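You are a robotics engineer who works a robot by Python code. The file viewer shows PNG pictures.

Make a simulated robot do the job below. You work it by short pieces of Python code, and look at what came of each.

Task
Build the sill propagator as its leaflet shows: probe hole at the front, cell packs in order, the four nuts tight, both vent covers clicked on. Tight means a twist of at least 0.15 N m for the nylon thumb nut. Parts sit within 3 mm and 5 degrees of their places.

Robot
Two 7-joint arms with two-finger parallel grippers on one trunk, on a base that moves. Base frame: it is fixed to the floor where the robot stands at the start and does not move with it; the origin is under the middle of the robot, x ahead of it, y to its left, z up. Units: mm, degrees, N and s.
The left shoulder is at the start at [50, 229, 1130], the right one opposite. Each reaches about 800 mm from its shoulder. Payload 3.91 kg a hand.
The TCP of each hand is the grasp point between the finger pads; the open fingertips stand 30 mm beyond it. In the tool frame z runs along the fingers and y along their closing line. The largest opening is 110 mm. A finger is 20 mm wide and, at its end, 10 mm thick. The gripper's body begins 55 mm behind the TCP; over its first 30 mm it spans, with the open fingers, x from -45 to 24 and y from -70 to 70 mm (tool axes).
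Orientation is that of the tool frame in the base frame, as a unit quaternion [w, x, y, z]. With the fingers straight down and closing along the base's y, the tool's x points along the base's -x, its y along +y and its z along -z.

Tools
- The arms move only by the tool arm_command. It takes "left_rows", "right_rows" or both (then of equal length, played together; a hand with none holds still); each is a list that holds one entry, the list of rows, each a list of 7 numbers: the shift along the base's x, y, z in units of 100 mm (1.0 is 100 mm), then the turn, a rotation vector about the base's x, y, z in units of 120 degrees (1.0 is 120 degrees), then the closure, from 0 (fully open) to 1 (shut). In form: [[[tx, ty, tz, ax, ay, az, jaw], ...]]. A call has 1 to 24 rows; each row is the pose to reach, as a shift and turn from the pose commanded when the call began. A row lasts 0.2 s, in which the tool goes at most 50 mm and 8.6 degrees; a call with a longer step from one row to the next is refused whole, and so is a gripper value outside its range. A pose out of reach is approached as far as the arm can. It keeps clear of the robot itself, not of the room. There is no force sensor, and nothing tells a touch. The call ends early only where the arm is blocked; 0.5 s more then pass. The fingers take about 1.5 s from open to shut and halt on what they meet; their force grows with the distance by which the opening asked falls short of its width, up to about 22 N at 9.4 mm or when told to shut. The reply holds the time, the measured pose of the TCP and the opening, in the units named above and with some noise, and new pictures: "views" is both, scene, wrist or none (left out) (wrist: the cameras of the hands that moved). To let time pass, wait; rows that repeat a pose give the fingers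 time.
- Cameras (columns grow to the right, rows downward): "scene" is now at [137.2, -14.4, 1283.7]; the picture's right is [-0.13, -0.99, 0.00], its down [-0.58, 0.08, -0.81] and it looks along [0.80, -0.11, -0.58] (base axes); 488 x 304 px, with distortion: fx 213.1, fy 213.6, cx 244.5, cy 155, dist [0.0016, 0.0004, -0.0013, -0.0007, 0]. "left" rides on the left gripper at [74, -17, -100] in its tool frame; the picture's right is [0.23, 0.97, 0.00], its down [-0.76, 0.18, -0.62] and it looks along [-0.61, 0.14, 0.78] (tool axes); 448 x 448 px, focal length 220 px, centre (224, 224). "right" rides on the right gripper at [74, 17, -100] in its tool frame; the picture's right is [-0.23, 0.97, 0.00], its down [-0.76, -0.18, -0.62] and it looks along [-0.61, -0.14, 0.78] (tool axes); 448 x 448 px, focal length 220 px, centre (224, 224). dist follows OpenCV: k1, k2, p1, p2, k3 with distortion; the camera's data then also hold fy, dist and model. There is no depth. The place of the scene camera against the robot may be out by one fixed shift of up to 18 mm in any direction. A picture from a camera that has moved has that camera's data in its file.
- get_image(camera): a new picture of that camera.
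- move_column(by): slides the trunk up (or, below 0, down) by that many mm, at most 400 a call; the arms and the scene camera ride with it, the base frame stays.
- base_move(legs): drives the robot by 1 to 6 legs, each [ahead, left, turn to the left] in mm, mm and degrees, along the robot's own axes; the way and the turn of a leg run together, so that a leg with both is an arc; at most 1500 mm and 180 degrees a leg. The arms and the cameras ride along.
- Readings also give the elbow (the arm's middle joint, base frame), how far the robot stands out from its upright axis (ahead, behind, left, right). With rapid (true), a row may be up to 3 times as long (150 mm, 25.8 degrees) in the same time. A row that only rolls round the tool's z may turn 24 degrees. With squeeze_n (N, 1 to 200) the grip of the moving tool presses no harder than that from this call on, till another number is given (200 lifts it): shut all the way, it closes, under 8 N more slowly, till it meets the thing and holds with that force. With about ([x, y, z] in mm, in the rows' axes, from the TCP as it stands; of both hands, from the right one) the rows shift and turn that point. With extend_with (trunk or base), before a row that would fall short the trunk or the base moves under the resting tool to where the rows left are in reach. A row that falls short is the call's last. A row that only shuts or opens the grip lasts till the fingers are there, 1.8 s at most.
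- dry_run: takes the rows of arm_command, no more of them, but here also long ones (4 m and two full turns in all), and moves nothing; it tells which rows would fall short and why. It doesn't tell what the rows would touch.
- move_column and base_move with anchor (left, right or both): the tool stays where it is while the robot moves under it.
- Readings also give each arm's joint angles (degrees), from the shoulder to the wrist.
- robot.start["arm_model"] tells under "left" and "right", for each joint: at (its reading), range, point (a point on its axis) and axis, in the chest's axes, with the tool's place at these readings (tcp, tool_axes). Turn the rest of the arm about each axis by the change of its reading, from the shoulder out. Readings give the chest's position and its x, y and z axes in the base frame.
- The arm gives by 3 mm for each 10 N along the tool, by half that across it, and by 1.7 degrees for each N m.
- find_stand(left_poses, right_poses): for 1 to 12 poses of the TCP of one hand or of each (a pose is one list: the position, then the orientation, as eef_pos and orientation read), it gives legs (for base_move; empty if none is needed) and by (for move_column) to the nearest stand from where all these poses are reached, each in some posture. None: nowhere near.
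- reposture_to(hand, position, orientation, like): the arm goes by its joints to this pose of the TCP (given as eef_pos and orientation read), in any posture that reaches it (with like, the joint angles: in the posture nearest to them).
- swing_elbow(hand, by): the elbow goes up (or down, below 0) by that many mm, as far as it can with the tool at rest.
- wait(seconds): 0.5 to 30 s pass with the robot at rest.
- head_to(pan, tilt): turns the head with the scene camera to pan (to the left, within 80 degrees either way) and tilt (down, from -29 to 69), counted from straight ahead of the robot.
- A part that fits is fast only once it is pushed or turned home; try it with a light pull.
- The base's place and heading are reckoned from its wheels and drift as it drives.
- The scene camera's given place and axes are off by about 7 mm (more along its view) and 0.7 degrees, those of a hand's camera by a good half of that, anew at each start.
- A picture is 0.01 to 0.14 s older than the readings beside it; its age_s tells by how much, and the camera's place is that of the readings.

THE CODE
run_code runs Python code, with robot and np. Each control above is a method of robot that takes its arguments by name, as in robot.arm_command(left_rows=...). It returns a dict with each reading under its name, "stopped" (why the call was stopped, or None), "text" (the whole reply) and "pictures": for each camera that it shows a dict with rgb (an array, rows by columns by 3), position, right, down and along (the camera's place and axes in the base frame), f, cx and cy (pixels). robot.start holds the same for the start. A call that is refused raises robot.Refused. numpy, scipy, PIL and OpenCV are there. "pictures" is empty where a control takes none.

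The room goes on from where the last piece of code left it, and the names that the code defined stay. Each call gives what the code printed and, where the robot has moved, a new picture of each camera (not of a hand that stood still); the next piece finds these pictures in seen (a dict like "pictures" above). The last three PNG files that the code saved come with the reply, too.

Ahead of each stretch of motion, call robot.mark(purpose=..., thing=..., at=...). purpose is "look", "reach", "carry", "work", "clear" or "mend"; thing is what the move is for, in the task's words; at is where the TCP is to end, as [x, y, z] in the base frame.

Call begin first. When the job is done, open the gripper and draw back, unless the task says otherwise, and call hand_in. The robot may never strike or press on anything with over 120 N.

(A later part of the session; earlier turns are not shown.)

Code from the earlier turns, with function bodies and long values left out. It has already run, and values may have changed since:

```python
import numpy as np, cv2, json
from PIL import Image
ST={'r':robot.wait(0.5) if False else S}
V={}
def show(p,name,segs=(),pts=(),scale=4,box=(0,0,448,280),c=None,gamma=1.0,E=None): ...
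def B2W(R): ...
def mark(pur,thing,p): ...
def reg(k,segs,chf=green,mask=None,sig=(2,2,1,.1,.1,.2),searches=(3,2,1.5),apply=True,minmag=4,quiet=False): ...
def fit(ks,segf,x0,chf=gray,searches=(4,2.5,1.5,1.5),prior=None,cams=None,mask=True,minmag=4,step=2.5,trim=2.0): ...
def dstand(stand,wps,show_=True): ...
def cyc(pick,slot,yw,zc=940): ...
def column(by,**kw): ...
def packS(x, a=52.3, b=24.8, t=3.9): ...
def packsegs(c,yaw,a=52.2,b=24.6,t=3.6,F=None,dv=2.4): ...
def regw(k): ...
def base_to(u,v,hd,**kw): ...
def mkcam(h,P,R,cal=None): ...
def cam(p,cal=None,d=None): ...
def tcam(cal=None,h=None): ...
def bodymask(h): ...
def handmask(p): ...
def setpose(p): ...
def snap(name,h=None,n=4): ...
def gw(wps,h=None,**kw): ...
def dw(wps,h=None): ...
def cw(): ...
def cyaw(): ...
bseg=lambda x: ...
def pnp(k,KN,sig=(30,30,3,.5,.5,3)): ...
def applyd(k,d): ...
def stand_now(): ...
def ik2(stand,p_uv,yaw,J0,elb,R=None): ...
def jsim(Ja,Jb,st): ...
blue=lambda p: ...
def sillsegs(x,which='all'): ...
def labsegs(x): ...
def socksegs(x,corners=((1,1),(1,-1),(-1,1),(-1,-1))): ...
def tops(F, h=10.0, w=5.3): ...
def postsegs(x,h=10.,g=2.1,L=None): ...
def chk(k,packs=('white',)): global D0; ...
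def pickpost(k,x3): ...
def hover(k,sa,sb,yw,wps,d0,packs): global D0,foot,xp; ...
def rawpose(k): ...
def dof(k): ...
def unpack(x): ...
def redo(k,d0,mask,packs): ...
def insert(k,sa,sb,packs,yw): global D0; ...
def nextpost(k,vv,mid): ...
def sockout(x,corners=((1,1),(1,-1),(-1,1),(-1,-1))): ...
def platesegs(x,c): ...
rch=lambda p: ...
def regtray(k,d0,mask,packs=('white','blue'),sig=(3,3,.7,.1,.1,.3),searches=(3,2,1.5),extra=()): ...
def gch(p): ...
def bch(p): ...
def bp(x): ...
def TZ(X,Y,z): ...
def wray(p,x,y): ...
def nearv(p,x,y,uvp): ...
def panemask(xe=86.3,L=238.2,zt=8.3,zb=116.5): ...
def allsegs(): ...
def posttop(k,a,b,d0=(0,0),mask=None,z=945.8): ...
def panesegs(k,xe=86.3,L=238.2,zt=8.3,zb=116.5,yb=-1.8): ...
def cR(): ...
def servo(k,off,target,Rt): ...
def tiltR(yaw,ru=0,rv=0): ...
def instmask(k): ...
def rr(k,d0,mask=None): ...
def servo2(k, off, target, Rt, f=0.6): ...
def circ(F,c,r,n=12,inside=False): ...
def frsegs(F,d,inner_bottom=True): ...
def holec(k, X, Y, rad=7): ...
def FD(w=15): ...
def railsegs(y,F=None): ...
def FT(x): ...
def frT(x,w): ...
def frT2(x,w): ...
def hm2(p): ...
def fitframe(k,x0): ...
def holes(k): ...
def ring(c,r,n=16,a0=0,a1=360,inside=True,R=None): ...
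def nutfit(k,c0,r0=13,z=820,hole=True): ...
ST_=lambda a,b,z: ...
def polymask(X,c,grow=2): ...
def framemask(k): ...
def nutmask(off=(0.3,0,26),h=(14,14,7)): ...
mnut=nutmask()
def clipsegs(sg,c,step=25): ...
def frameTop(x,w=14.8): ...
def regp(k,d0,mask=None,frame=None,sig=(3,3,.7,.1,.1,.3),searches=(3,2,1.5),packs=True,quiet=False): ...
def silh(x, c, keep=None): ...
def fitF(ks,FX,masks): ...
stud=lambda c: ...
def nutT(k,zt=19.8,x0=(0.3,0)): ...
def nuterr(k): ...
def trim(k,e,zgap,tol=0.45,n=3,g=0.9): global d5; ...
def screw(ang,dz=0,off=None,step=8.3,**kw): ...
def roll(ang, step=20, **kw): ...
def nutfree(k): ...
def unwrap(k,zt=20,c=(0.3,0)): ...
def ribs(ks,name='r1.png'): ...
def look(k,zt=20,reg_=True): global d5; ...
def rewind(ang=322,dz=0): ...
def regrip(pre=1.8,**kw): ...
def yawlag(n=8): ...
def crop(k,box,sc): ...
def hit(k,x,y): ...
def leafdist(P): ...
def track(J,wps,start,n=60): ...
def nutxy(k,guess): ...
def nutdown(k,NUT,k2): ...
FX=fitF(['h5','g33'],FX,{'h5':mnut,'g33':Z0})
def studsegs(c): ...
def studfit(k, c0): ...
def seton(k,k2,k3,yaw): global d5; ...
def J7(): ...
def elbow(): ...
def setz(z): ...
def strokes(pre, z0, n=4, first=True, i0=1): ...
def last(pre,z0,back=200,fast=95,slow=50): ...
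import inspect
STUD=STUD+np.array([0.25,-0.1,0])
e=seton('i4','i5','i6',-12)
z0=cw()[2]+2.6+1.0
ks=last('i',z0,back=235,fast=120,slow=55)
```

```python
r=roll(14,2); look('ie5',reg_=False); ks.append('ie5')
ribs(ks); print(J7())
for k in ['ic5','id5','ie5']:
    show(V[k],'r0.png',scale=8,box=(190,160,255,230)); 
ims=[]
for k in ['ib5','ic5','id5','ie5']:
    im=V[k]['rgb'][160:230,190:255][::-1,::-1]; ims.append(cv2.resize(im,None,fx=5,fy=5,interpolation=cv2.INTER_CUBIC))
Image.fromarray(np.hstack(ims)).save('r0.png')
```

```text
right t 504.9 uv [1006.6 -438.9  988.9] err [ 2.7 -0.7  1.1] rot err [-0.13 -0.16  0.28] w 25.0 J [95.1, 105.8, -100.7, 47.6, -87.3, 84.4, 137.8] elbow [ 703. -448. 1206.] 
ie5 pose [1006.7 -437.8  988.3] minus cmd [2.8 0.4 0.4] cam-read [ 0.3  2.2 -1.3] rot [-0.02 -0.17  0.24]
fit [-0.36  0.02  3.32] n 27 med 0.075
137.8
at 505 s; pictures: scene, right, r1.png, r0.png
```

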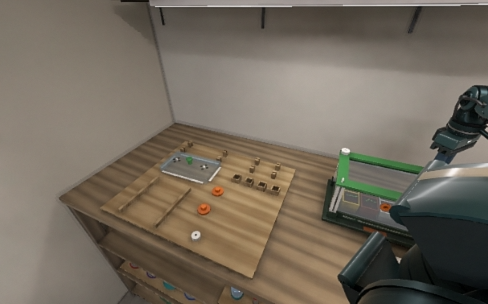

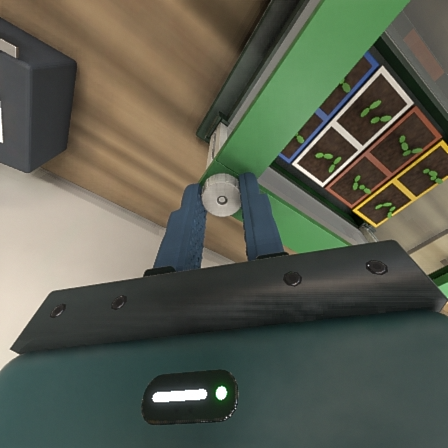

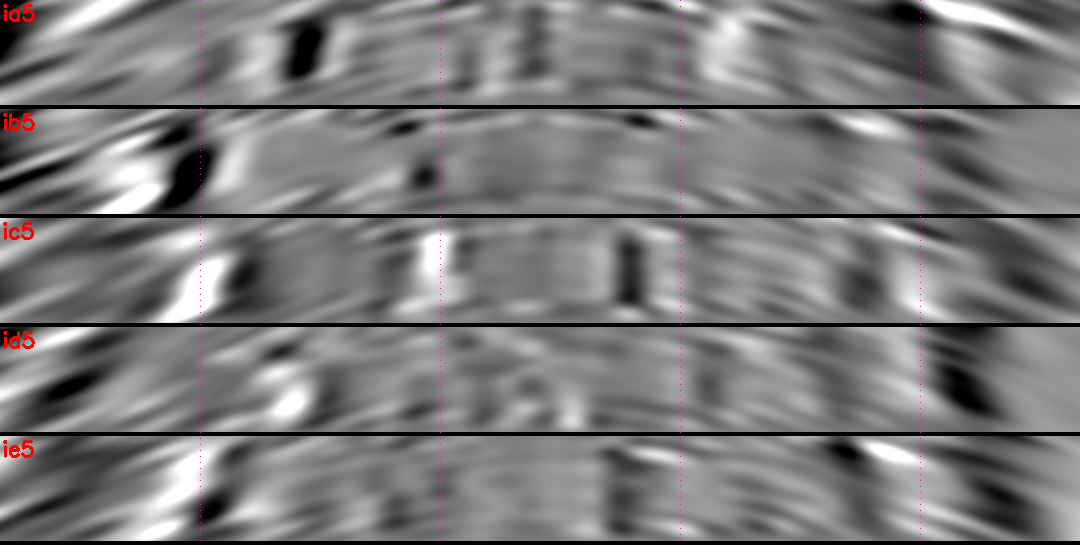

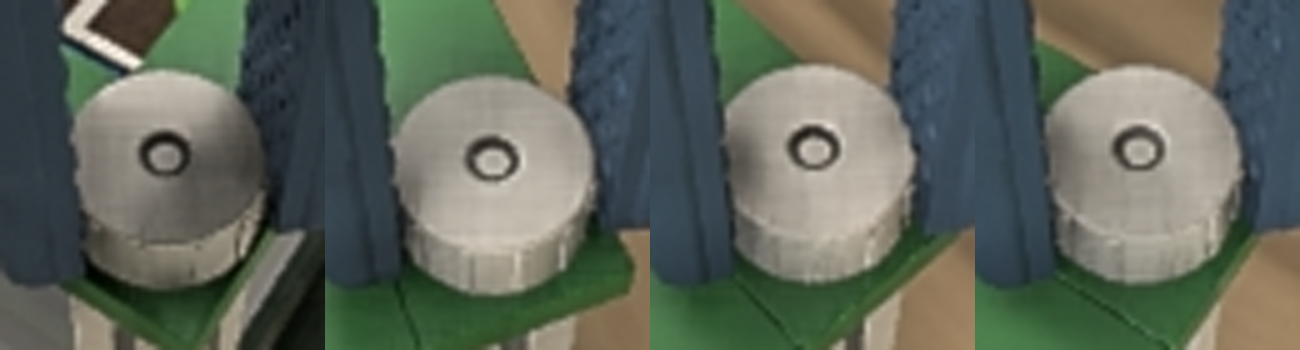

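```python
print([k for k in V if k[0] in 'ghi'])
print(V['ie5'].keys())
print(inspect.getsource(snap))
for k in V:
    if k[0] in 'ghi' and len(k)==3 and k[-1]=='5':
        p=V[k]; print(k,{kk:(np.round(vv,2) if isinstance(vv,(float,np.ndarray,tuple,list)) and np.size(vv)<5 else None) for kk,vv in p.items() if kk in ('P','w','cmd','nut')})
```

```text
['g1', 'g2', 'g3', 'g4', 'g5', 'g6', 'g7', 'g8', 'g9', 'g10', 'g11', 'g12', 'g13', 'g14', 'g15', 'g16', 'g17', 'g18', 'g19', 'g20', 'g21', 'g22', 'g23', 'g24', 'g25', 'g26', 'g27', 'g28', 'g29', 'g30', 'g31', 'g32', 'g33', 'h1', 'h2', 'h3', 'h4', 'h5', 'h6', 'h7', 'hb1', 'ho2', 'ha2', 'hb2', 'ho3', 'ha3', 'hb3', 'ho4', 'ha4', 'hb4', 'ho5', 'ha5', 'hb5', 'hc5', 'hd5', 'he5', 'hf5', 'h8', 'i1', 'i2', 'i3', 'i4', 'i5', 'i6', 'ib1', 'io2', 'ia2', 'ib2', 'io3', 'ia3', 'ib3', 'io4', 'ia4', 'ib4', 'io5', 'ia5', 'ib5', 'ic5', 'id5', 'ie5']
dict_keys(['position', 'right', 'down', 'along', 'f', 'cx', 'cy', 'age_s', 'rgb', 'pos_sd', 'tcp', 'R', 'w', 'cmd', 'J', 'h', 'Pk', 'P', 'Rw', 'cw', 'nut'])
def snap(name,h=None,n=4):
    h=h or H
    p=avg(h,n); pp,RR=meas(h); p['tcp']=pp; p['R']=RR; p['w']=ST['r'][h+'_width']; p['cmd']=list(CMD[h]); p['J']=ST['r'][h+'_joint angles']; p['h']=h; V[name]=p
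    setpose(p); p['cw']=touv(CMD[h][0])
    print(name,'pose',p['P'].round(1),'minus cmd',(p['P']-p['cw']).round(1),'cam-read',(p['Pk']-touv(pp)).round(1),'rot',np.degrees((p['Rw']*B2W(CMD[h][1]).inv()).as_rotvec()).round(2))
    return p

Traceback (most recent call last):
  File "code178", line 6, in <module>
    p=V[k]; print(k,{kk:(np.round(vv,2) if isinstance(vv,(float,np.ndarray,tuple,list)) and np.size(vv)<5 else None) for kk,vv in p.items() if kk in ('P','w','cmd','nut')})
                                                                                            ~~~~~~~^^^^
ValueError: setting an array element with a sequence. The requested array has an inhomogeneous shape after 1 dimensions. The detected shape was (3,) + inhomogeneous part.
at 505 s; pictures: none, as the robot has not moved
```

```python
for k in ['g%d'%i for i in range(22,34)]+['ha5','hb5','hc5','hd5','he5','hf5','ia5','ib5','ic5','id5','ie5']:
    p=V[k]
    if 'cmd' in p and 'Rw' in p:
        print(k,'w',p['w'],'J7',p['J'][6],'rot',np.degrees((p['Rw']*B2W(p['cmd'][1]).inv()).as_rotvec()).round(2),'read',np.degrees((p['R']*p['cmd'][1].inv()).as_rotvec()).round(2),'z',p['P'][2].round(1))
```

```text
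g22 w 25.2 J7 10.1 rot [-0.16 -0.1  -0.25] read [-0.06 -0.01 -0.  ] z 988.7
g23 w 25.2 J7 84.7 rot [-0.01  0.05 -0.08] read [-0.09  0.11 -0.08] z 988.7
g24 w 25.2 J7 161.7 rot [-0.18 -0.33 -0.17] read [-0.18  0.31 -0.06] z 988.6
g25 w 34.9 J7 -160.5 rot [-0.33  0.39 -0.16] read [-0.23  0.44  0.15] z 988.9
g26 w 25.4 J7 -160.5 rot [-0.23  0.24  0.22] read [-0.23  0.44  0.27] z 987.3
g27 w 25.5 J7 -55.2 rot [-0.16 -0.08  0.08] read [-0.17  0.03  0.13] z 986.7
g28 w 24.2 J7 20.0 rot [-0.04 -0.25 -0.18] read [-0.07 -0.01  0.15] z 988.0
g29 w 24.0 J7 33.6 rot [ 0.12 -0.47  0.42] read [ 0.13 -0.36  0.5 ] z 986.9
g30 w 23.5 J7 33.6 rot [ 0.13 -0.23  0.22] read [ 0.02 -0.13  0.27] z 987.2
g31 w 25.3 J7 55.4 rot [-0.14 -0.74  0.63] read [-0.24 -0.57  0.64] z 987.8
g32 w 43.4 J7 55.3 rot [ 0.21 -0.06  0.2 ] read [ 0.22 -0.08  0.31] z 988.2
g33 w 43.9 J7 38.1 rot [ 0.12 -0.36 -0.36] read [-0.   -0.23  0.02] z 1050.8
ha5 w 24.7 J7 -36.5 rot [0.35 0.   0.11] read [ 0.26 -0.08  0.11] z 987.5
hb5 w 24.2 J7 58.6 rot [-0.05 -0.47  0.03] read [-0.05 -0.36  0.08] z 988.2
hc5 w 23.6 J7 108.2 rot [-0.12 -0.35  0.04] read [-0.2  -0.2   0.12] z 987.5
hd5 w 23.6 J7 123.0 rot [-0.28 -0.28  0.15] read [-0.24 -0.22  0.3 ] z 987.1
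he5 w 24.4 J7 142.2 rot [-0.34 -0.01  0.78] read [-0.3   0.02  0.72] z 987.9
hf5 w 25.5 J7 162.2 rot [-0.46  0.11  0.46] read [-0.35  0.12  0.63] z 988.0
ia5 w 25.3 J7 -71.4 rot [0.41 0.03 0.05] read [ 0.37 -0.21  0.17] z 990.2
ib5 w 23.8 J7 49.4 rot [-0.06 -0.51  0.06] read [-0.18 -0.45  0.12] z 988.8
ic5 w 25.5 J7 104.2 rot [-0.18 -0.21  0.13] read [-0.19 -0.2   0.09] z 988.8
id5 w 23.5 J7 123.8 rot [-0.33 -0.11  0.34] read [-0.3  -0.04  0.55] z 988.6
ie5 w 25.0 J7 137.8 rot [-0.02 -0.17  0.24] read [-0.13 -0.16  0.28] z 988.3
at 505 s; pictures: none, as the robot has not moved
```

```python
for k in ['h8','i1','i2','i3','i4']:
    p=V[k]; print(k,p['cw'].round(1),p['J'], np.degrees(B2W(p['cmd'][1]).as_euler('zyx')).round(1))
print(cyaw(), stand_now())
```

```text
h8 [ 862.8 -432.7 1050.5] [94.6, 133.6, -85.2, 95.2, -92.5, 98.4, 145.5] [120.2   0.  180. ]
i1 [610. 106. 900.] [82.3, 46.5, -101.7, 102.9, -99.3, 74.3, 42.3] [ -79.8    0.  -180. ]
i2 [608.4 105.8 840.5] [75.7, 43.6, -103.7, 97.7, -104.3, 68.2, 42.2] [-79.8   0.  180. ]
i3 [609.1 106.2 840.5] [75.7, 43.8, -103.7, 97.7, -104.3, 68.1, 42.0] [-79.8   0.  180. ]
i4 [1003.5 -439.2 1036. ] [94.7, 105.7, -87.4, 47.3, -95.7, 94.5, -152.8] [-158.    0.  180.]
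47.667898582390166 (np.float64(232.5529097311745), np.float64(-201.7998340878126), np.float64(63.99728100960329), 1213.9)
at 505 s; pictures: none, as the robot has not moved
```

```python
st=stand_now()
J=ST['r']['right_joint angles']; y0=cyaw(); c0=cw()
N4=np.array([610,158.5,900.])
wps=[(c0+[0,0,55],y0+10),(np.array([900,-260,1050.]),y0+65),(np.array([770,-70,1035.]),y0+130),(N4+[15,-25,25],y0+200),(N4,y0+212),(N4-[0,0,59.5],y0+212),(N4,y0+218),(np.array([720,0,1010.]),y0+275),(ST_(-1,1,1036),y0+345)]
out=track(J,wps,(c0,y0))
for o in out[::5]+[out[-1]]: print(o)
```

```text
(array([1004., -438., 1008.]), array([ 704., -450., 1207.]), 155, array([ 94., 106., -95.,  48., -90.,  88., 135.]))
(array([ 979., -396., 1045.]), array([ 688., -468., 1211.]), 165, array([ 93., 110., -87.,  64., -93.,  95., 127.]))
(array([ 942., -331., 1047.]), array([ 680., -477., 1210.]), 168, array([ 93., 113., -87.,  82., -92.,  95., 122.]))
(array([ 904., -267., 1050.]), array([ 686., -471., 1210.]), 165, array([ 93., 111., -87.,  94., -91.,  96., 116.]))
(array([ 864., -208., 1046.]), array([ 698., -457., 1210.]), 160, array([ 93., 108., -88., 104., -90.,  95., 110.]))
(array([ 824., -149., 1041.]), array([ 718., -430., 1212.]), 155, array([ 93., 101., -89., 111., -89.,  94., 103.]))
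(array([ 784.,  -91., 1037.]), array([ 742., -388., 1214.]), 153, array([ 92.,  93., -90., 114., -89.,  92.,  95.]))
(array([ 743.,  -32., 1015.]), array([ 762., -332., 1213.]), 154, array([ 90.,  82., -92., 115., -91.,  88.,  87.]))
(array([702.,  26., 983.]), array([ 771., -265., 1206.]), 169, array([ 87.,  69., -94., 112., -94.,  84.,  77.]))
(array([660.,  84., 952.]), array([ 764., -194., 1193.]), 201, array([ 84.,  56., -96., 105., -96.,  81.,  64.]))
(array([621., 140., 919.]), array([ 740., -128., 1176.]), 239, array([ 82.,  43., -97.,  95., -98.,  78.,  47.]))
(array([610., 158., 846.]), array([ 719., -101., 1141.]), 249, array([  75.,   35., -100.,   85., -101.,   70.,   37.]))
(array([624., 139., 914.]), array([ 740., -129., 1176.]), 239, array([ 82.,  43., -98.,  95., -97.,  77.,  25.]))
(array([662.,  83., 952.]), array([ 764., -194., 1198.]), 204, array([ 86.,  56., -98., 105., -95.,  80.,   1.]))
(array([701.,  28., 991.]), array([ 771., -263., 1213.]), 177, array([ 91.,  69., -97., 112., -92.,  84., -25.]))
(array([ 739.,  -28., 1014.]), array([ 763., -327., 1216.]), 157, array([ 93.,  81., -96., 115., -90.,  88., -54.]))
(array([ 777.,  -83., 1021.]), array([ 745., -382., 1213.]), 152, array([ 95.,  91., -95., 115., -90.,  90., -85.]))
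(array([ 815., -139., 1029.]), array([ 722., -424., 1209.]), 152, array([  95.,  100.,  -94.,  112.,  -90.,   92., -117.]))
(array([ 853., -194., 1036.]), array([ 701., -453., 1206.]), 155, array([  96.,  107.,  -92.,  106.,  -91.,   94., -149.]))
(array([ 853., -194., 1036.]), array([ 701., -453., 1206.]), 155, array([  96.,  107.,  -92.,  106.,  -91.,   94., -149.]))
at 505 s; pictures: none, as the robot has not moved
```

```python
mark('clear','nut',c0+[0,0,55])
r=gw([(cw()+[0,0,1.5],cR(),0.6)],ease=False,hold=1)
mark('reach','nut',[610,158.5,840.5])
r=gw([(c0+[0,0,55],y0+10),(np.array([900,-260,1050.]),y0+65),(np.array([770,-70,1035.]),y0+130),(N4+[15,-25,25],y0+205),(N4,y0+220)])
p=snap('j1'); NUT=nutxy('j1',[610,158.5,820]); print(NUT,J7(),cyaw())
show(p,'r0.png',pts=[NUT])
```

```text
right t 505.5 uv [1005.7 -438.8  989.5] err [ 1.9 -0.6  0.2] rot err [ 0.04  0.02 -0.23] w 43.8 J [98.3, 106.2, -101.5, 48.1, -89.6, 85.5, 138.7] elbow [ 705. -450. 1200.] 
right t 513.0 uv [610.3 159.7 901. ] err [0.3 1.2 1. ] rot err [0.09 0.07 0.28] w 43.8 J [80.1, 38.3, -97.6, 90.6, -98.1, 76.2, 29.9] elbow [ 730. -107. 1164.] 
j1 pose [611.  158.7 901.2] minus cmd [1.  0.2 1.2] cam-read [ 1.3 -2.   0.3] rot [0.24 0.11 0.18]
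fit [610.23 158.86  12.99] n 51 med 0.095
fit [610.19 158.73   3.12] n 19 med 0.123
[610.21037868 158.79306228 820.        ] 29.9 -92.3321014176098
at 513 s; pictures: scene, right, r0.png
```

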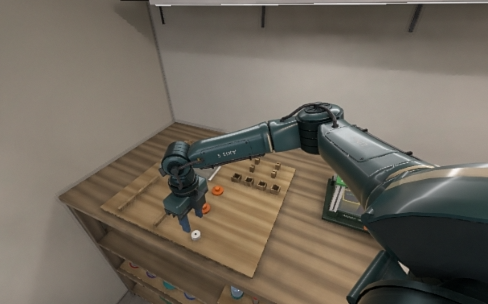

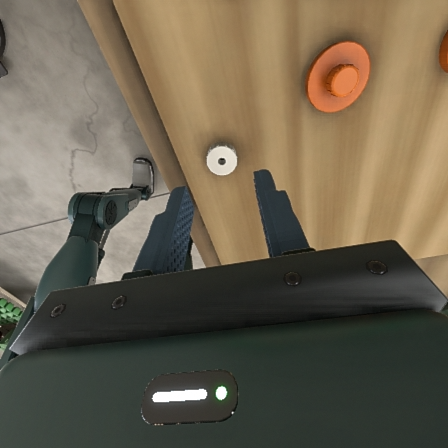

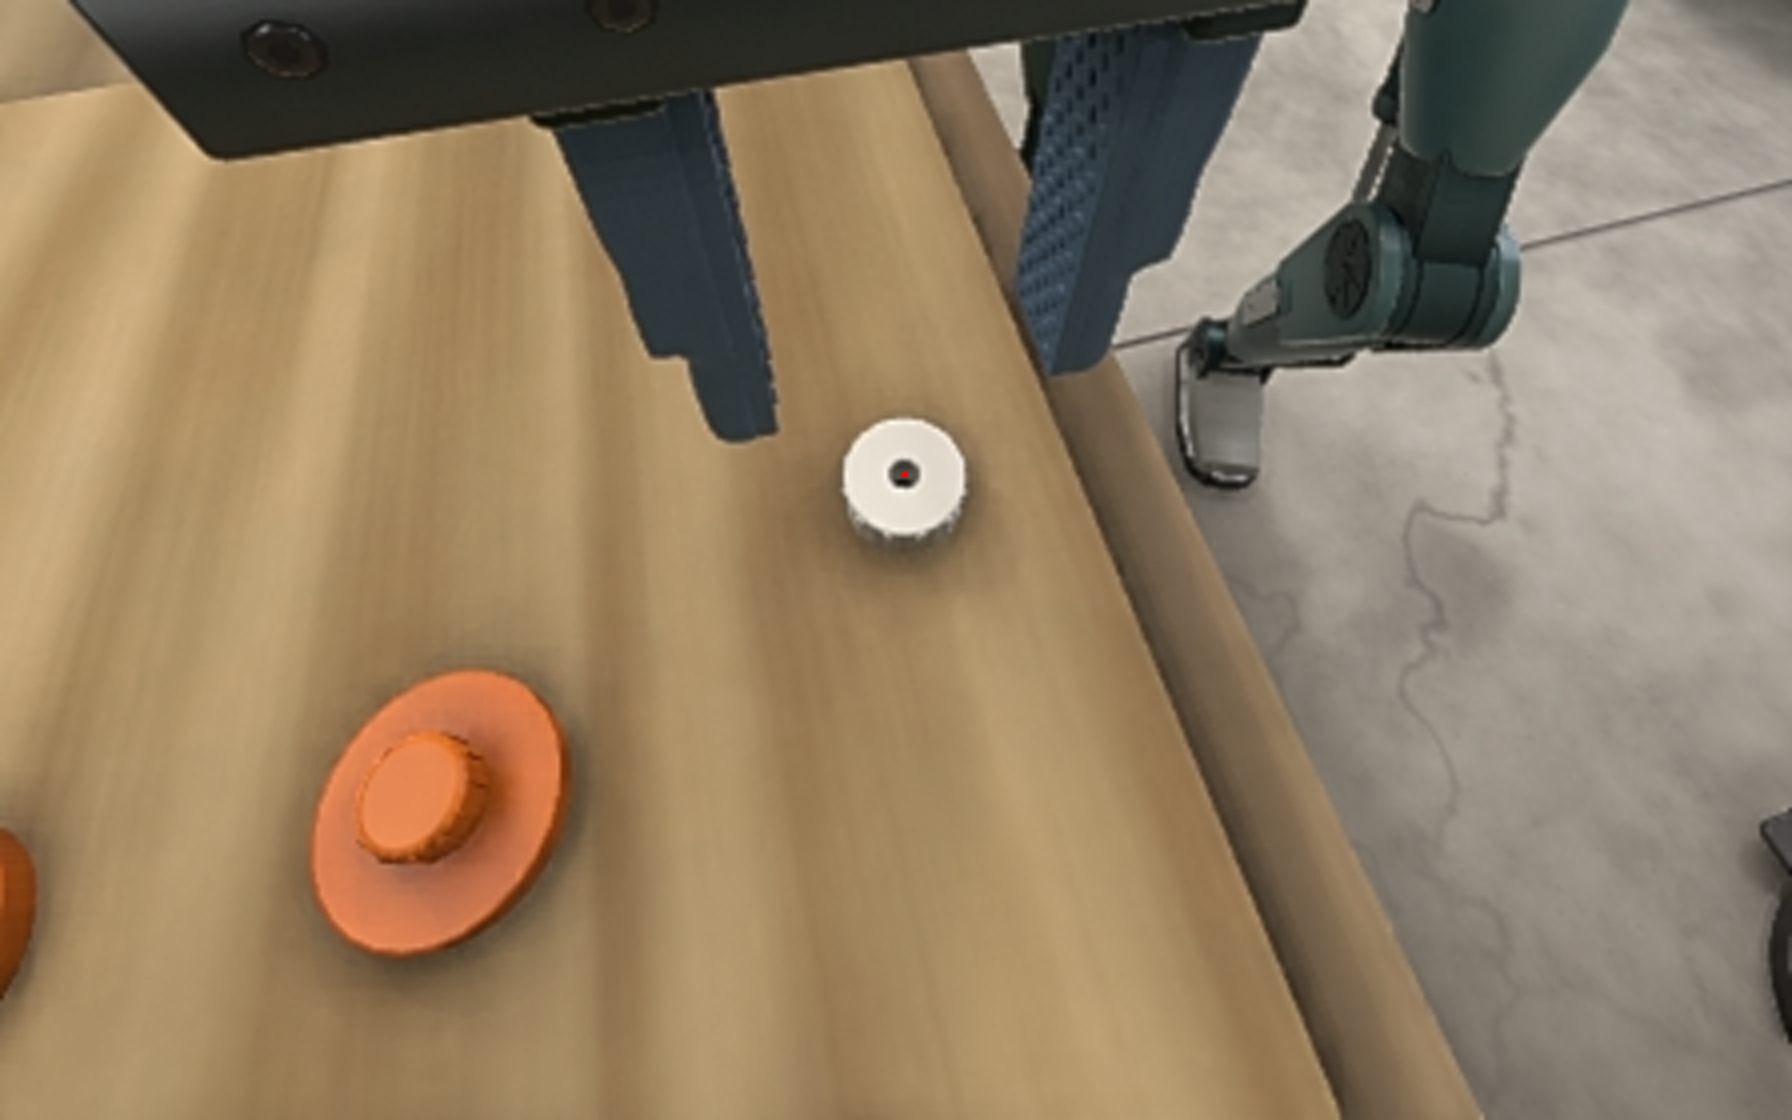

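```python
t=nutdown('j1',NUT,'j2')
show(V['j2'],'r0.png',scale=8,box=(160,140,290,240))
```

```text
right t 514.3 uv [611.1 159.8 839.4] err [ 1.7  1.1 -1.1] rot err [0.42 0.21 0.04] w 43.8 J [74.5, 35.3, -100.7, 84.5, -101.3, 69.2, 28.6] elbow [ 720. -102. 1141.] 
j2 pose [610.7 159.4 839.2] minus cmd [ 1.3  0.7 -1.3] cam-read [-0.9 -0.8 -0.4] rot [0.31 0.29 0.04]
fit [610.2  160.02  12.71] n 69 med 0.143
fit [610.24 160.03   3.17] n 28 med 0.157
in tool [ 0.54 -0.36 19.21] rim r 12.71
at 514 s; pictures: scene, right, r0.png
```

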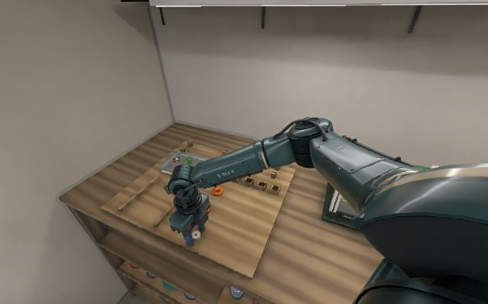

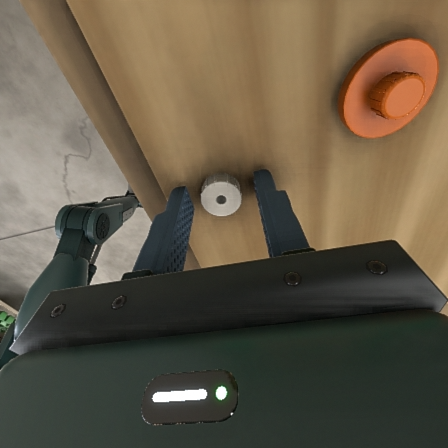

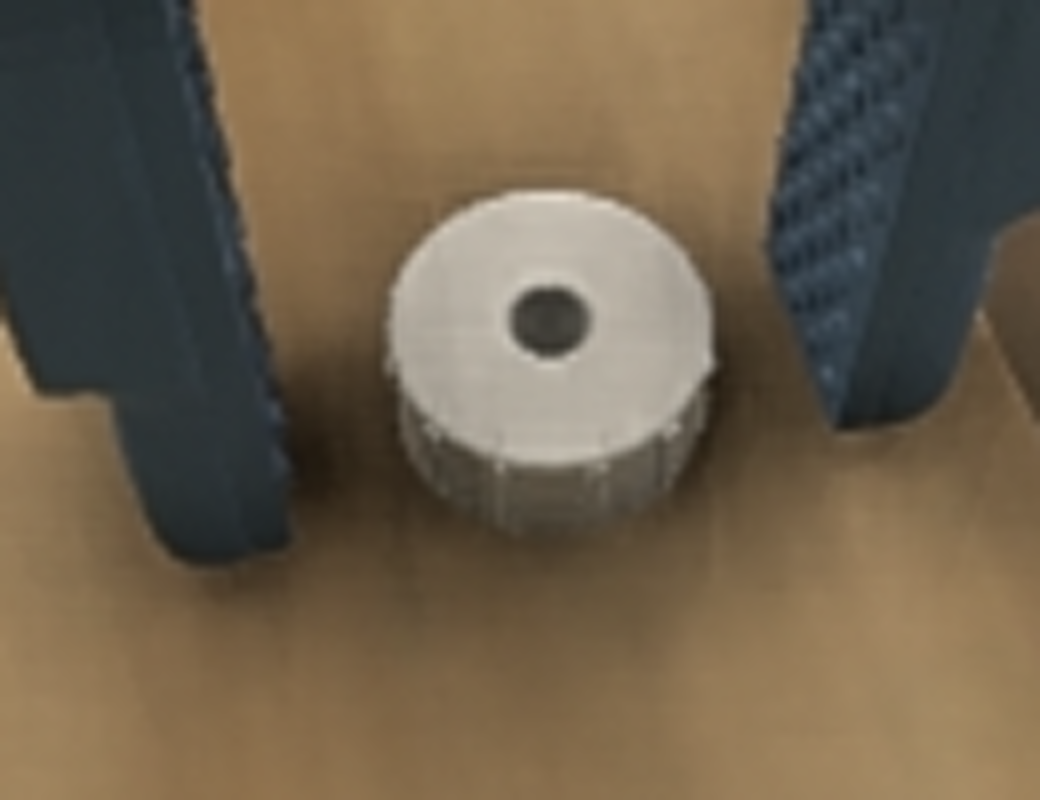

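```python
P=cw()+cR().apply([t[0]-0.2,t[1],0])*0.8+[0,0,0.7]
r=gw([(P,cR(),1.0)],ease=False,hold=4)
p=snap('j3'); ZT=p['P'][2]-820; x=nutT('j3',ZT); print(ZT,x)
show(p,'r0.png',scale=8,box=(160,140,290,240))
```

```text
right t 516.3 uv [610.7 160.9 840.7] err [ 1.5  2.  -0.5] rot err [0.42 0.21 0.2 ] w 25.2 J [74.6, 35.4, -100.7, 84.6, -101.3, 69.3, 28.6] elbow [ 720. -102. 1141.] 
j3 pose [610.7 160.  840.6] minus cmd [ 1.6  1.1 -0.6] cam-read [ 0.1 -1.9 -0.3] rot [0.26 0.19 0.17]
fit [0.22 0.05 3.18] n 25 med 0.092
20.564915218547185 [0.22473289 0.05329254 3.18467193]
at 516 s; pictures: scene, right, r0.png
```

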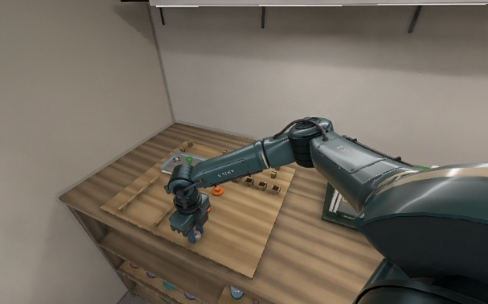

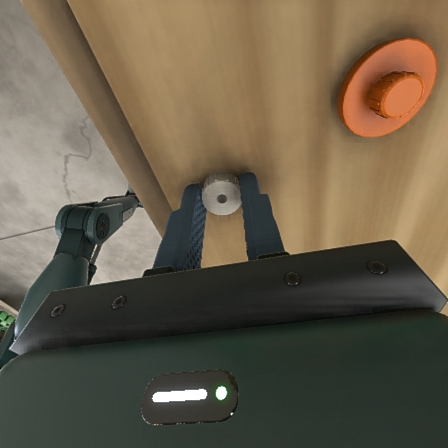

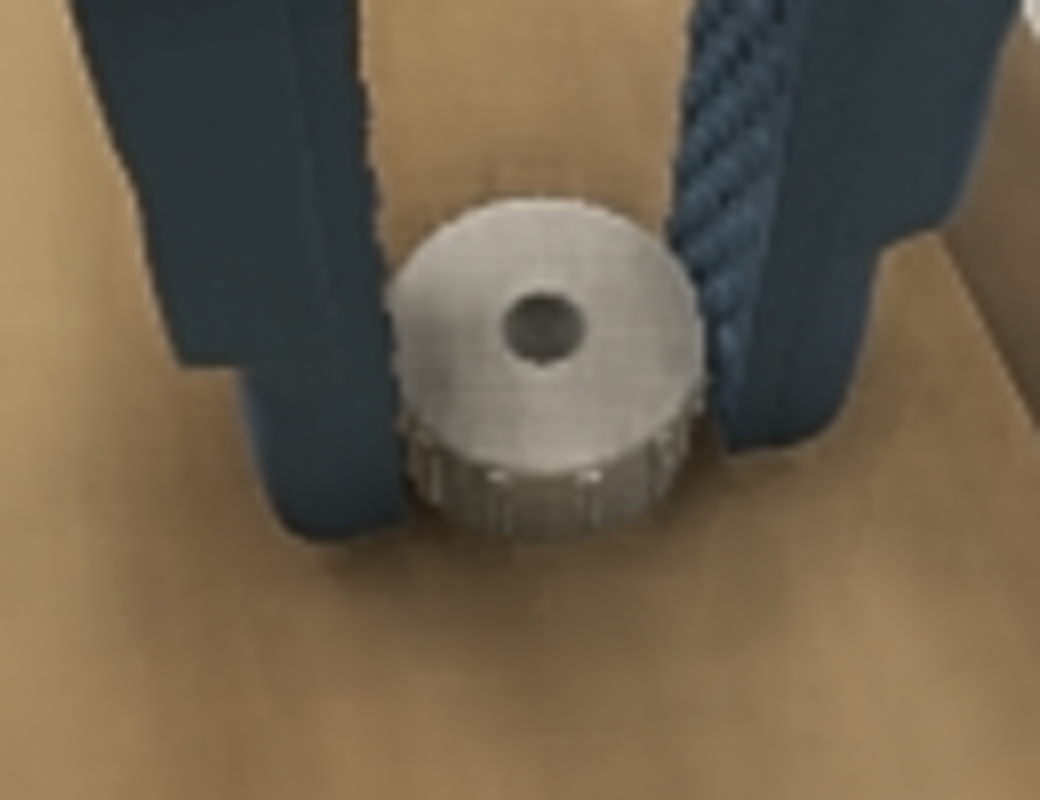

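```python
mark('carry','nut',ST_(-1,1,994))
y1=cyaw(); c1=cw()
r=gw([(c1+[0,0,55],y1+5),(np.array([720,0,1010.]),y1+62),(ST_(-1,1,1036)+[-15,20,4],y1+122),(ST_(-1,1,1036),y1+131)])
p=snap('j4'); d5=regp('j4',np.array([-1.,0,0]),mnut,FX); x=nutT('j4',ZT); ON=np.array([x[0],x[1],ZT+12]); print(ON,J7())
show(p,'r0.png',segs=frameTop(FX),pts=[ST_(-1,1,968)])
```

```text
right t 520.9 uv [ 853.6 -193.1 1036.4] err [1.  0.9 0.4] rot err [-0.03  0.11  0.11] w 25.2 J [95.8, 106.6, -91.5, 106.0, -90.4, 94.5, -155.2] elbow [ 701. -450. 1206.] 
j4 pose [ 853.5 -194.  1035.9] minus cmd [ 1.   0.  -0.1] cam-read [-0.1 -1.7 -1. ] rot [-0.13  0.15 -0.08]
regp [-0.11 -2.69  1.81  0.16 -0.03 -0.12] [67, 103, 114, 129, 123] med 0.12 pose [ 853.4 -196.7 1037.7] minus cmd [ 0.9 -2.7  1.7] tilt [-0.12  0.03]
fit [0.2  0.16 3.14] n 25 med 0.081
[ 0.19755728  0.1582841  32.56491522] -155.2
at 521 s; pictures: scene, right, r0.png
```

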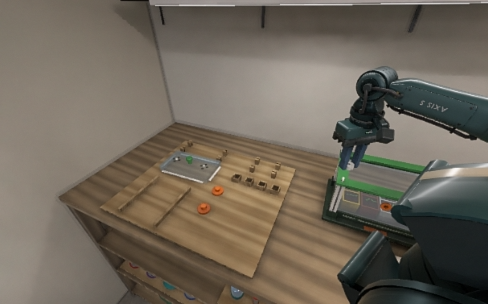

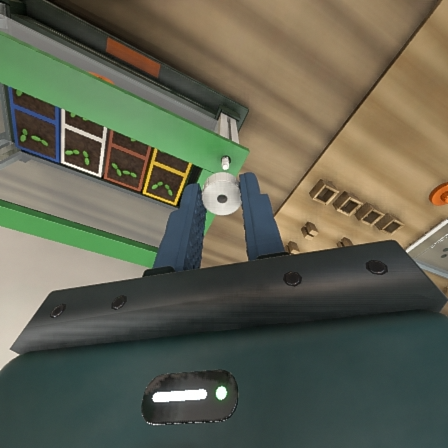

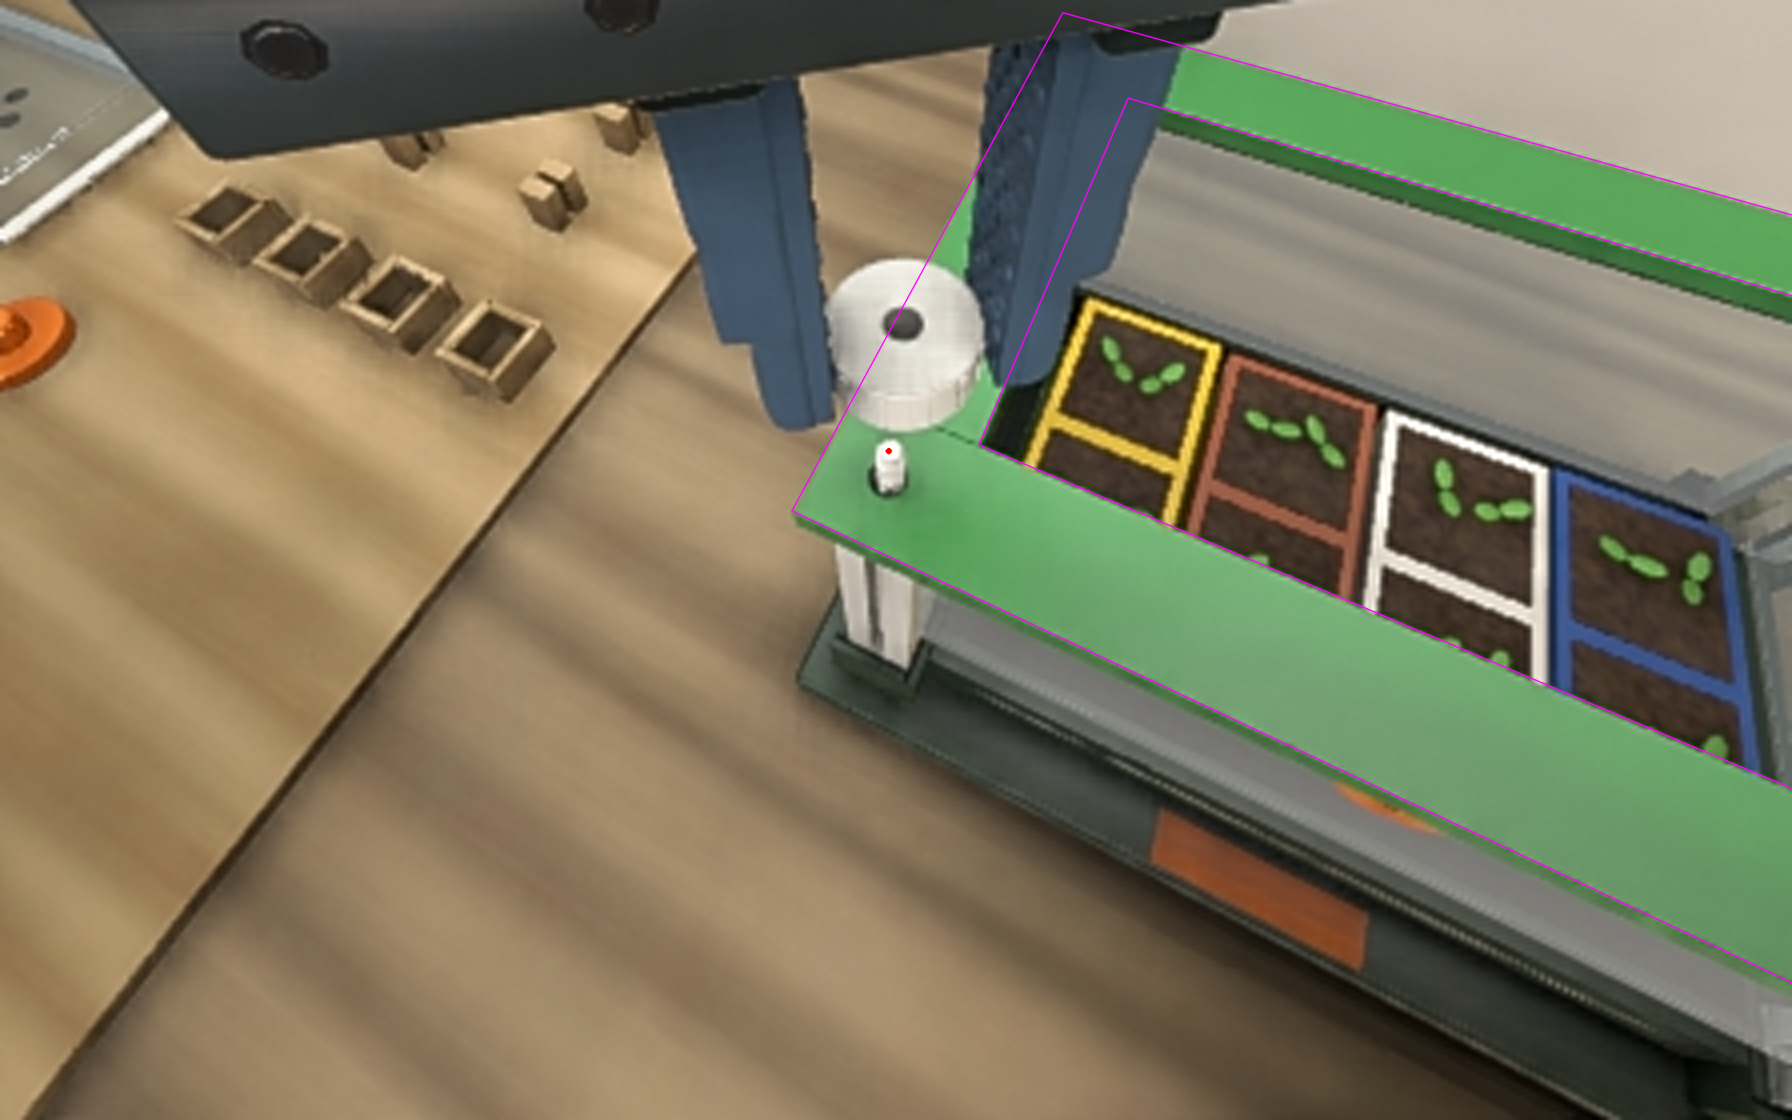

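```python
STUD=studfit('j4',ST_(-1,1,968)); e=nuterr('j4')
show(V['j4'],'r0.png',segs=ring(STUD,3,8),pts=[STUD],scale=16,box=(205,145,250,185))
```

```text
fit [ 852.36 -194.33] n 20 med 0.114
stud [-74.3 123.3   0. ]
nut bottom - stud tip [ 0.74 -2.32 37.17]
at 521 s; pictures: r0.png
```

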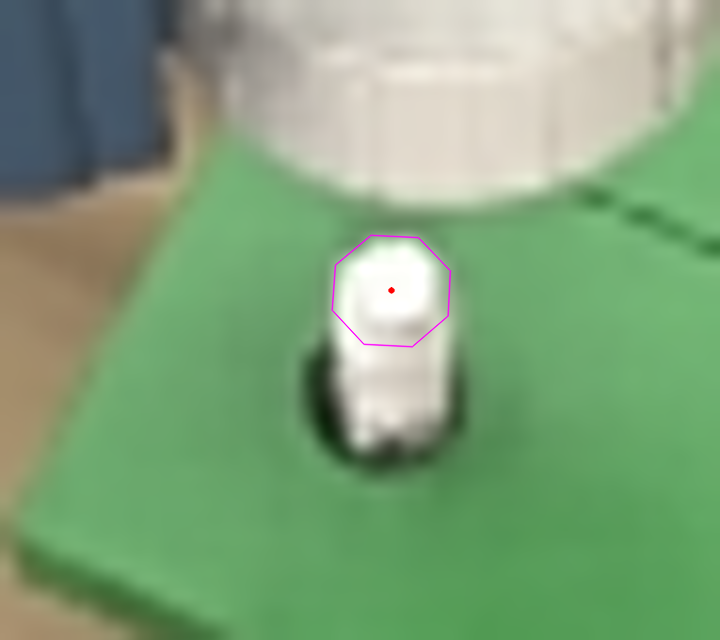

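```python
STUD=STUD+np.array([0.2,0.2,0])
e=seton('j4','j5','j6',cyaw()+7.5)
print(e, cw(), J7())
```

```text
[ -0.122676     2.5814208  -33.66965907]
right t 522.6 uv [ 853.7 -190.  1001.9] err [ 1.2  1.4 -0.4] rot err [-0.15 -0.06  0.09] w 25.2 J [92.8, 106.3, -95.6, 106.1, -91.8, 87.5, -162.5] elbow [ 701. -450. 1205.] 
j5 pose [ 853.5 -190.4 1002.1] minus cmd [ 1.1  1.  -0.3] cam-read [-0.4 -0.8  0.3] rot [-0.08 -0.05 -0.09]
regp [ 0.22 -3.81  1.75  0.15  0.03 -0.11] [82, 100, 117, 58, 113] med 0.11 pose [ 853.7 -194.2 1003.8] minus cmd [ 1.3 -2.8  1.5] tilt [0.15 0.05]
nut bottom - stud tip [ 0.99 -0.08  3.24]
j5 pose [ 853.3 -191.1 1001.6] minus cmd [1.8 0.2 0.5] cam-read [-2.   0.2 -2.6] rot [-0.21  0.   -0.06]
nut bottom - stud tip [ 0.3  -0.08  2.96]
right t 524.8 uv [ 851.6 -190.3  994.7] err [0.2 1.  5.8] rot err [-0.15 -0.06  0.09] w 25.2 J [91.9, 106.2, -96.6, 106.1, -92.0, 85.6, -162.3] elbow [ 702. -448. 1208.] 
j6 pose [ 852.6 -190.7  994. ] minus cmd [1.3 0.5 5.1] cam-read [ 2.1 -1.  -1.4] rot [-0.17 -0.09 -0.04]
regp [-0.45 -3.21  1.39  0.17  0.02 -0.22] [76, 95, 118, 48, 104] med 0.11 pose [ 852.2 -194.   995.4] minus cmd [ 0.8 -2.7  6.5] tilt [ 0.19 -0.02]
nut bottom - stud tip [-0.51  0.12 -5.18]
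fit [0.22 0.13 3.14] n 25 med 0.076
[-0.5145232   0.12253215 -5.1751987 ] [ 851.35977807 -191.28560306  988.93216909] -162.3
at 525 s; pictures: scene, right, r0.png
```

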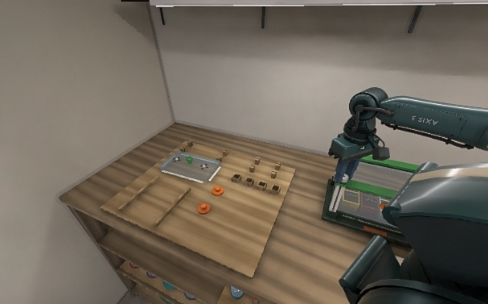

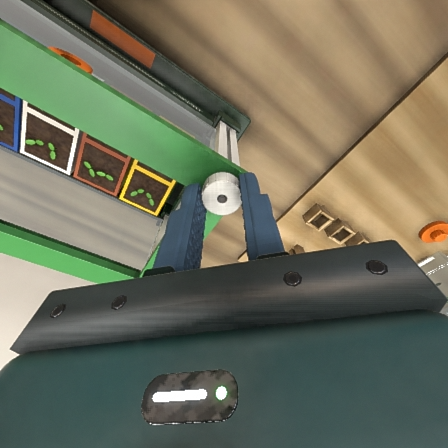

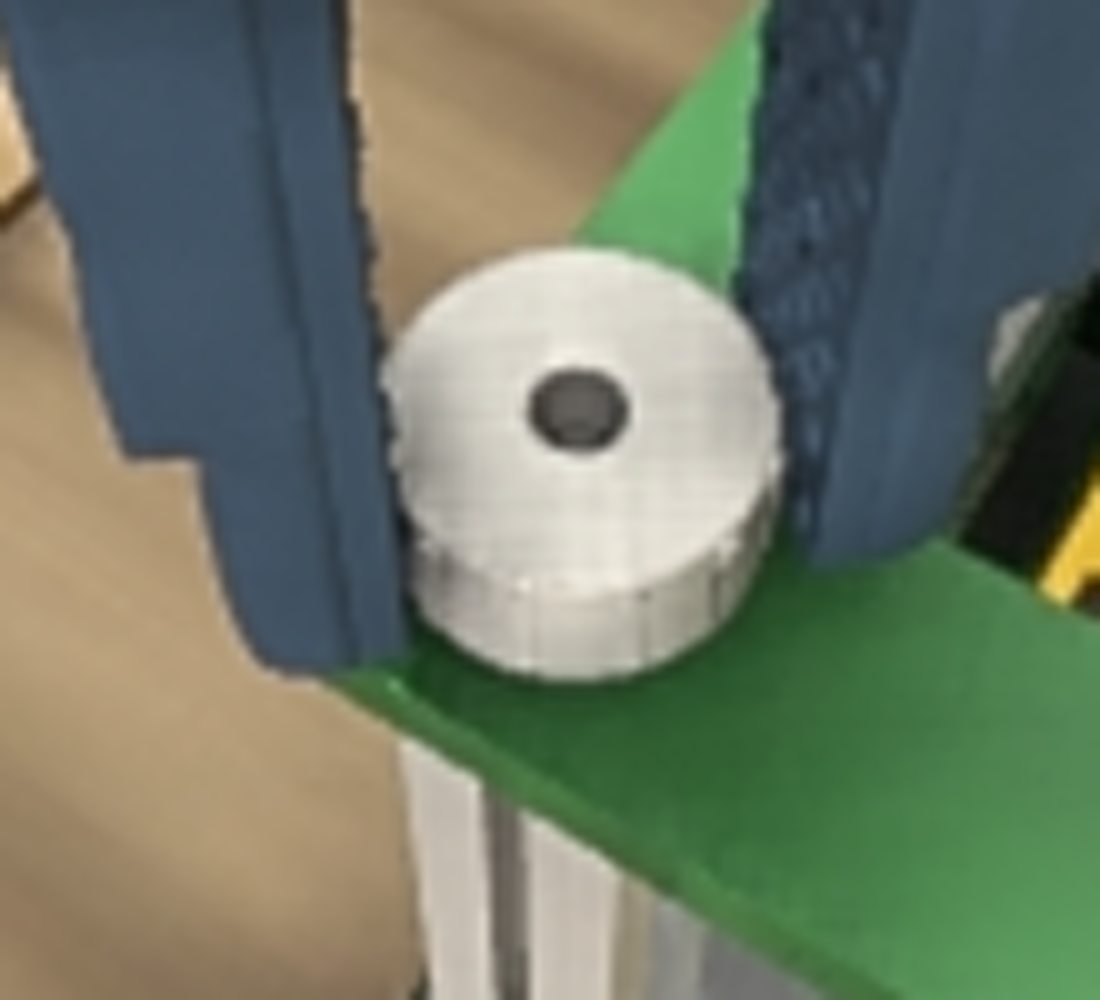

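```python
mark('work','nut',cw())
z0=993.6
r=gw([(cw()+[0,0,2.0],cyaw()-6)],ease=False,quiet=True)
ks=strokes('j',z0,4)
ribs(['j6']+ks)
print(ks, J7())
```

```text
right t 529.5 uv [ 851.7 -190.3  993. ] err [0.3 0.9 2.1] rot err [-0.44 -0.18  0.08] w 25.2 J [95.7, 106.3, -99.0, 106.3, -92.9, 87.3, 164.2] elbow [ 704. -451. 1198.] 
jb1 pose [ 852.  -191.2  992.9] minus cmd [0.7 0.1 2. ] cam-read [ 0.6 -1.7 -0.2] rot [-0.5  -0.24  0.04]
fit [0.49 0.18 3.16] n 25 med 0.088
jo2 pose [ 852.3 -192.6  992.5] minus cmd [ 1.  -1.3  0. ] cam-read [ 0.  -0.6  0.6] rot [-0.12  0.02  0.07]
fit [0.81 1.02 3.17] n 25 med 0.08
ja2 pose [ 850.8 -191.   992.7] minus cmd [0.5 0.2 2. ] cam-read [ 0.9 -1.2  1. ] rot [-0.08 -0.04 -0.03]
fit [0.62 0.25 3.17] n 25 med 0.071
right t 540.0 uv [ 850.8 -191.8  992.4] err [ 0.4 -0.5  1.7] rot err [-0.51 -0.09 -0.27] w 24.7 J [97.2, 106.3, -100.9, 106.3, -93.4, 87.1, 164.5] elbow [ 702. -448. 1198.] 
jb2 pose [ 851.  -191.7  992.4] minus cmd [ 0.7 -0.4  1.7] cam-read [ 0.5  0.2 -0. ] rot [-0.51 -0.21 -0.25]
fit [0.55 0.2  3.18] n 25 med 0.082
jo3 pose [ 851.  -191.3  991.3] minus cmd [ 0.7 -0.1 -0. ] cam-read [ 1.6  1.5 -0.8] rot [-0.14  0.03  0.19]
fit [-0.35  0.49  3.18] n 25 med 0.08
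ja3 pose [ 850.6 -191.3  991.5] minus cmd [ 0.4 -0.5  2. ] cam-read [ 1.   0.5 -0.4] rot [-0.2  -0.11  0.11]
fit [0.02 0.15 3.24] n 26 med 0.091
right t 551.2 uv [ 850.  -191.   991.3] err [-0.3 -0.2  1.8] rot err [-0.28 -0.2  -0.18] w 23.6 J [96.1, 106.3, -100.4, 106.4, -93.2, 86.3, 164.6] elbow [ 704. -453. 1201.] 
jb3 pose [ 850.3 -190.6  990.6] minus cmd [0.1 0.2 1.1] cam-read [ 0.7  0.8 -1.4] rot [-0.35 -0.26 -0.11]
fit [0.08 0.16 3.28] n 27 med 0.101
jo4 pose [ 851.9 -190.1  990.3] minus cmd [1.7 0.6 0.2] cam-read [-0.9  1.6 -1.3] rot [ 0.02 -0.05  0.04]
fit [0.32 0.04 3.23] n 26 med 0.121
ja4 pose [ 851.8 -190.3  990.5] minus cmd [1.6 0.5 2.1] cam-read [-0.9  1.6 -1.3] rot [ 0.04 -0.09  0.12]
fit [0.33 0.11 3.25] n 26 med 0.124
right t 561.9 uv [ 852.1 -190.3  989.7] err [1.9 0.5 1.3] rot err [-0.02 -0.16  0.08] w 24.9 J [93.6, 106.3, -98.3, 106.2, -92.4, 85.7, 164.2] elbow [ 704. -451. 1203.] 
jb4 pose [ 852.  -190.8  989. ] minus cmd [ 1.8 -0.1  0.6] cam-read [-0.2 -1.  -1.4] rot [-0.16 -0.08 -0.  ]
fit [0.28 0.1  3.26] n 27 med 0.089
['jb1', 'ja2', 'jb2', 'ja3', 'jb3', 'ja4', 'jb4'] 164.2
at 562 s; pictures: scene, right, r1.png
```

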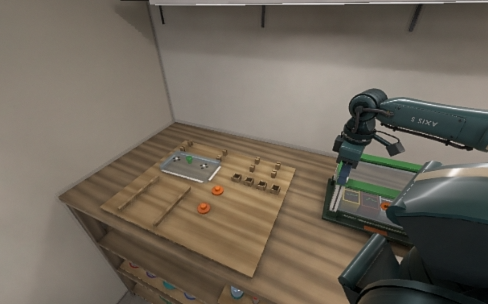

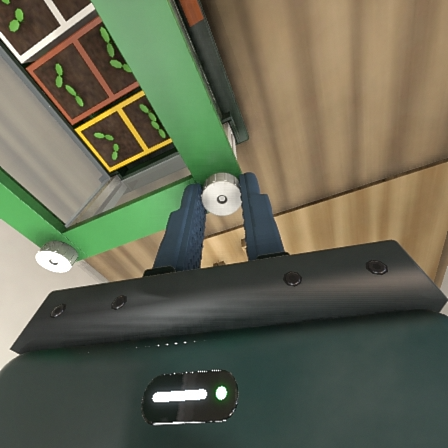

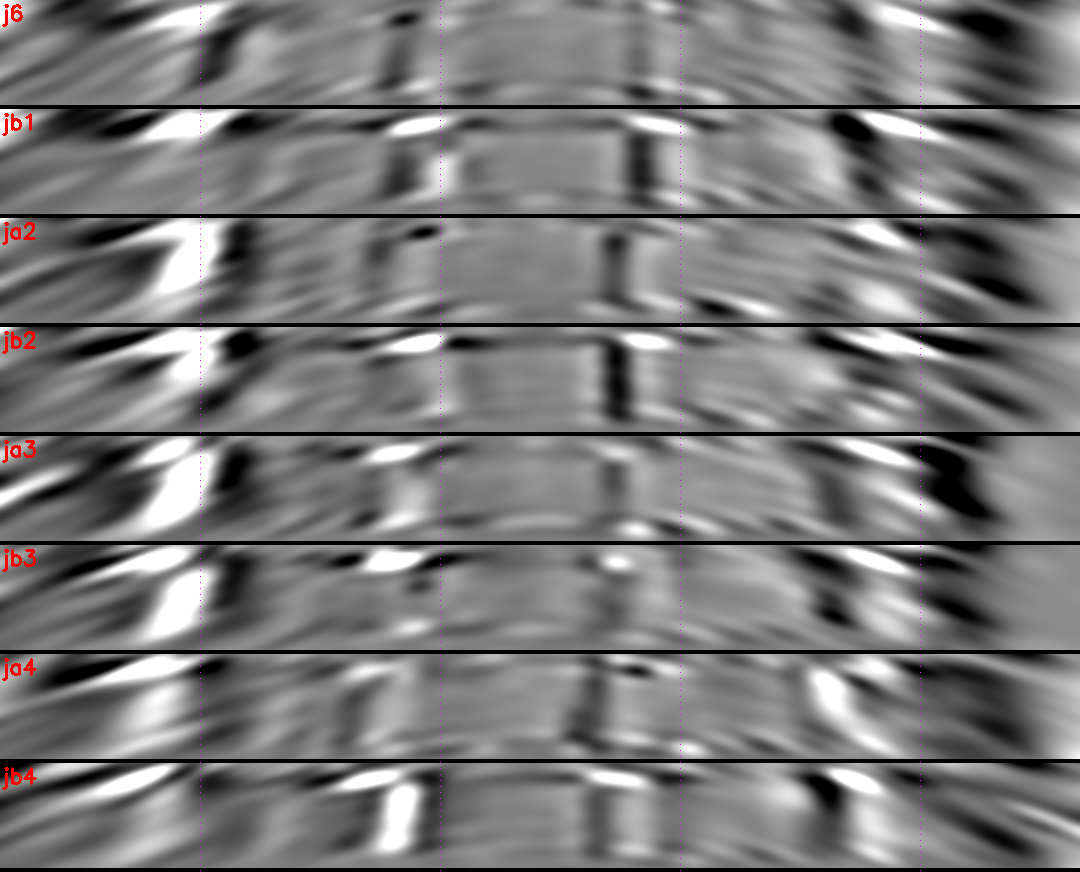

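```python
ks=last('j',z0,back=240,fast=120,slow=50)
r=roll(16,2.3); look('jd5',reg_=False); ks.append('jd5')
ribs(ks+['hc5','hd5','he5','hf5']); print(J7())
```

```text
jo5 pose [ 851.8 -190.2  989.6] minus cmd [1.6 0.5 0.6] cam-read [ 0.2 -1.1  0.8] rot [-0.08  0.34  0.23]
fit [-0.52 -0.25  3.28] n 26 med 0.085
ja5 pose [ 852.3 -191.1  989.3] minus cmd [1.9 0.1 1.7] cam-read [ 0.7 -1.6 -0.1] rot [-0.18  0.29 -0.19]
fit [0.18 0.08 3.28] n 27 med 0.104
right t 569.6 uv [ 851.7 -190.6  989. ] err [1.3 0.5 1.4] rot err [ 0.03 -0.23  0.18] w 25.3 J [94.8, 106.5, -99.0, 106.4, -92.7, 86.0, 44.0] elbow [ 700. -453. 1202.] 
jb5 pose [ 851.6 -191.3  989.4] minus cmd [ 1.2 -0.1  1.8] cam-read [-0.2 -1.4  0.9] rot [ 0.11 -0.25  0.15]
fit [0.16 0.05 3.3 ] n 27 med 0.075
right t 572.5 uv [ 851.7 -190.9  989.3] err [1.3 0.2 1.7] rot err [ 0.04 -0.25  0.49] w 23.7 J [94.8, 106.6, -99.3, 106.5, -92.9, 85.8, 93.8] elbow [ 701. -450. 1205.] 
jc5 pose [ 851.7 -191.3  988.9] minus cmd [ 1.3 -0.1  1.2] cam-read [ 0.1 -0.6 -0.9] rot [-0.06 -0.33  0.41]
fit [ 0.06 -0.01  3.29] n 27 med 0.103
right t 574.3 uv [ 851.8 -190.9  989.2] err [1.4 0.2 1.6] rot err [-0.1  -0.2   0.25] w 25.1 J [93.7, 106.4, -98.5, 106.5, -92.7, 85.5, 110.1] elbow [ 701. -450. 1199.] 
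jd5 pose [ 851.7 -191.1  988. ] minus cmd [1.3 0.1 0.3] cam-read [-0.2 -0.3 -2.5] rot [-0.05 -0.47  0.24]
fit [-0.16 -0.06  3.27] n 27 med 0.071
110.1
at 574 s; pictures: scene, right, r1.png
```

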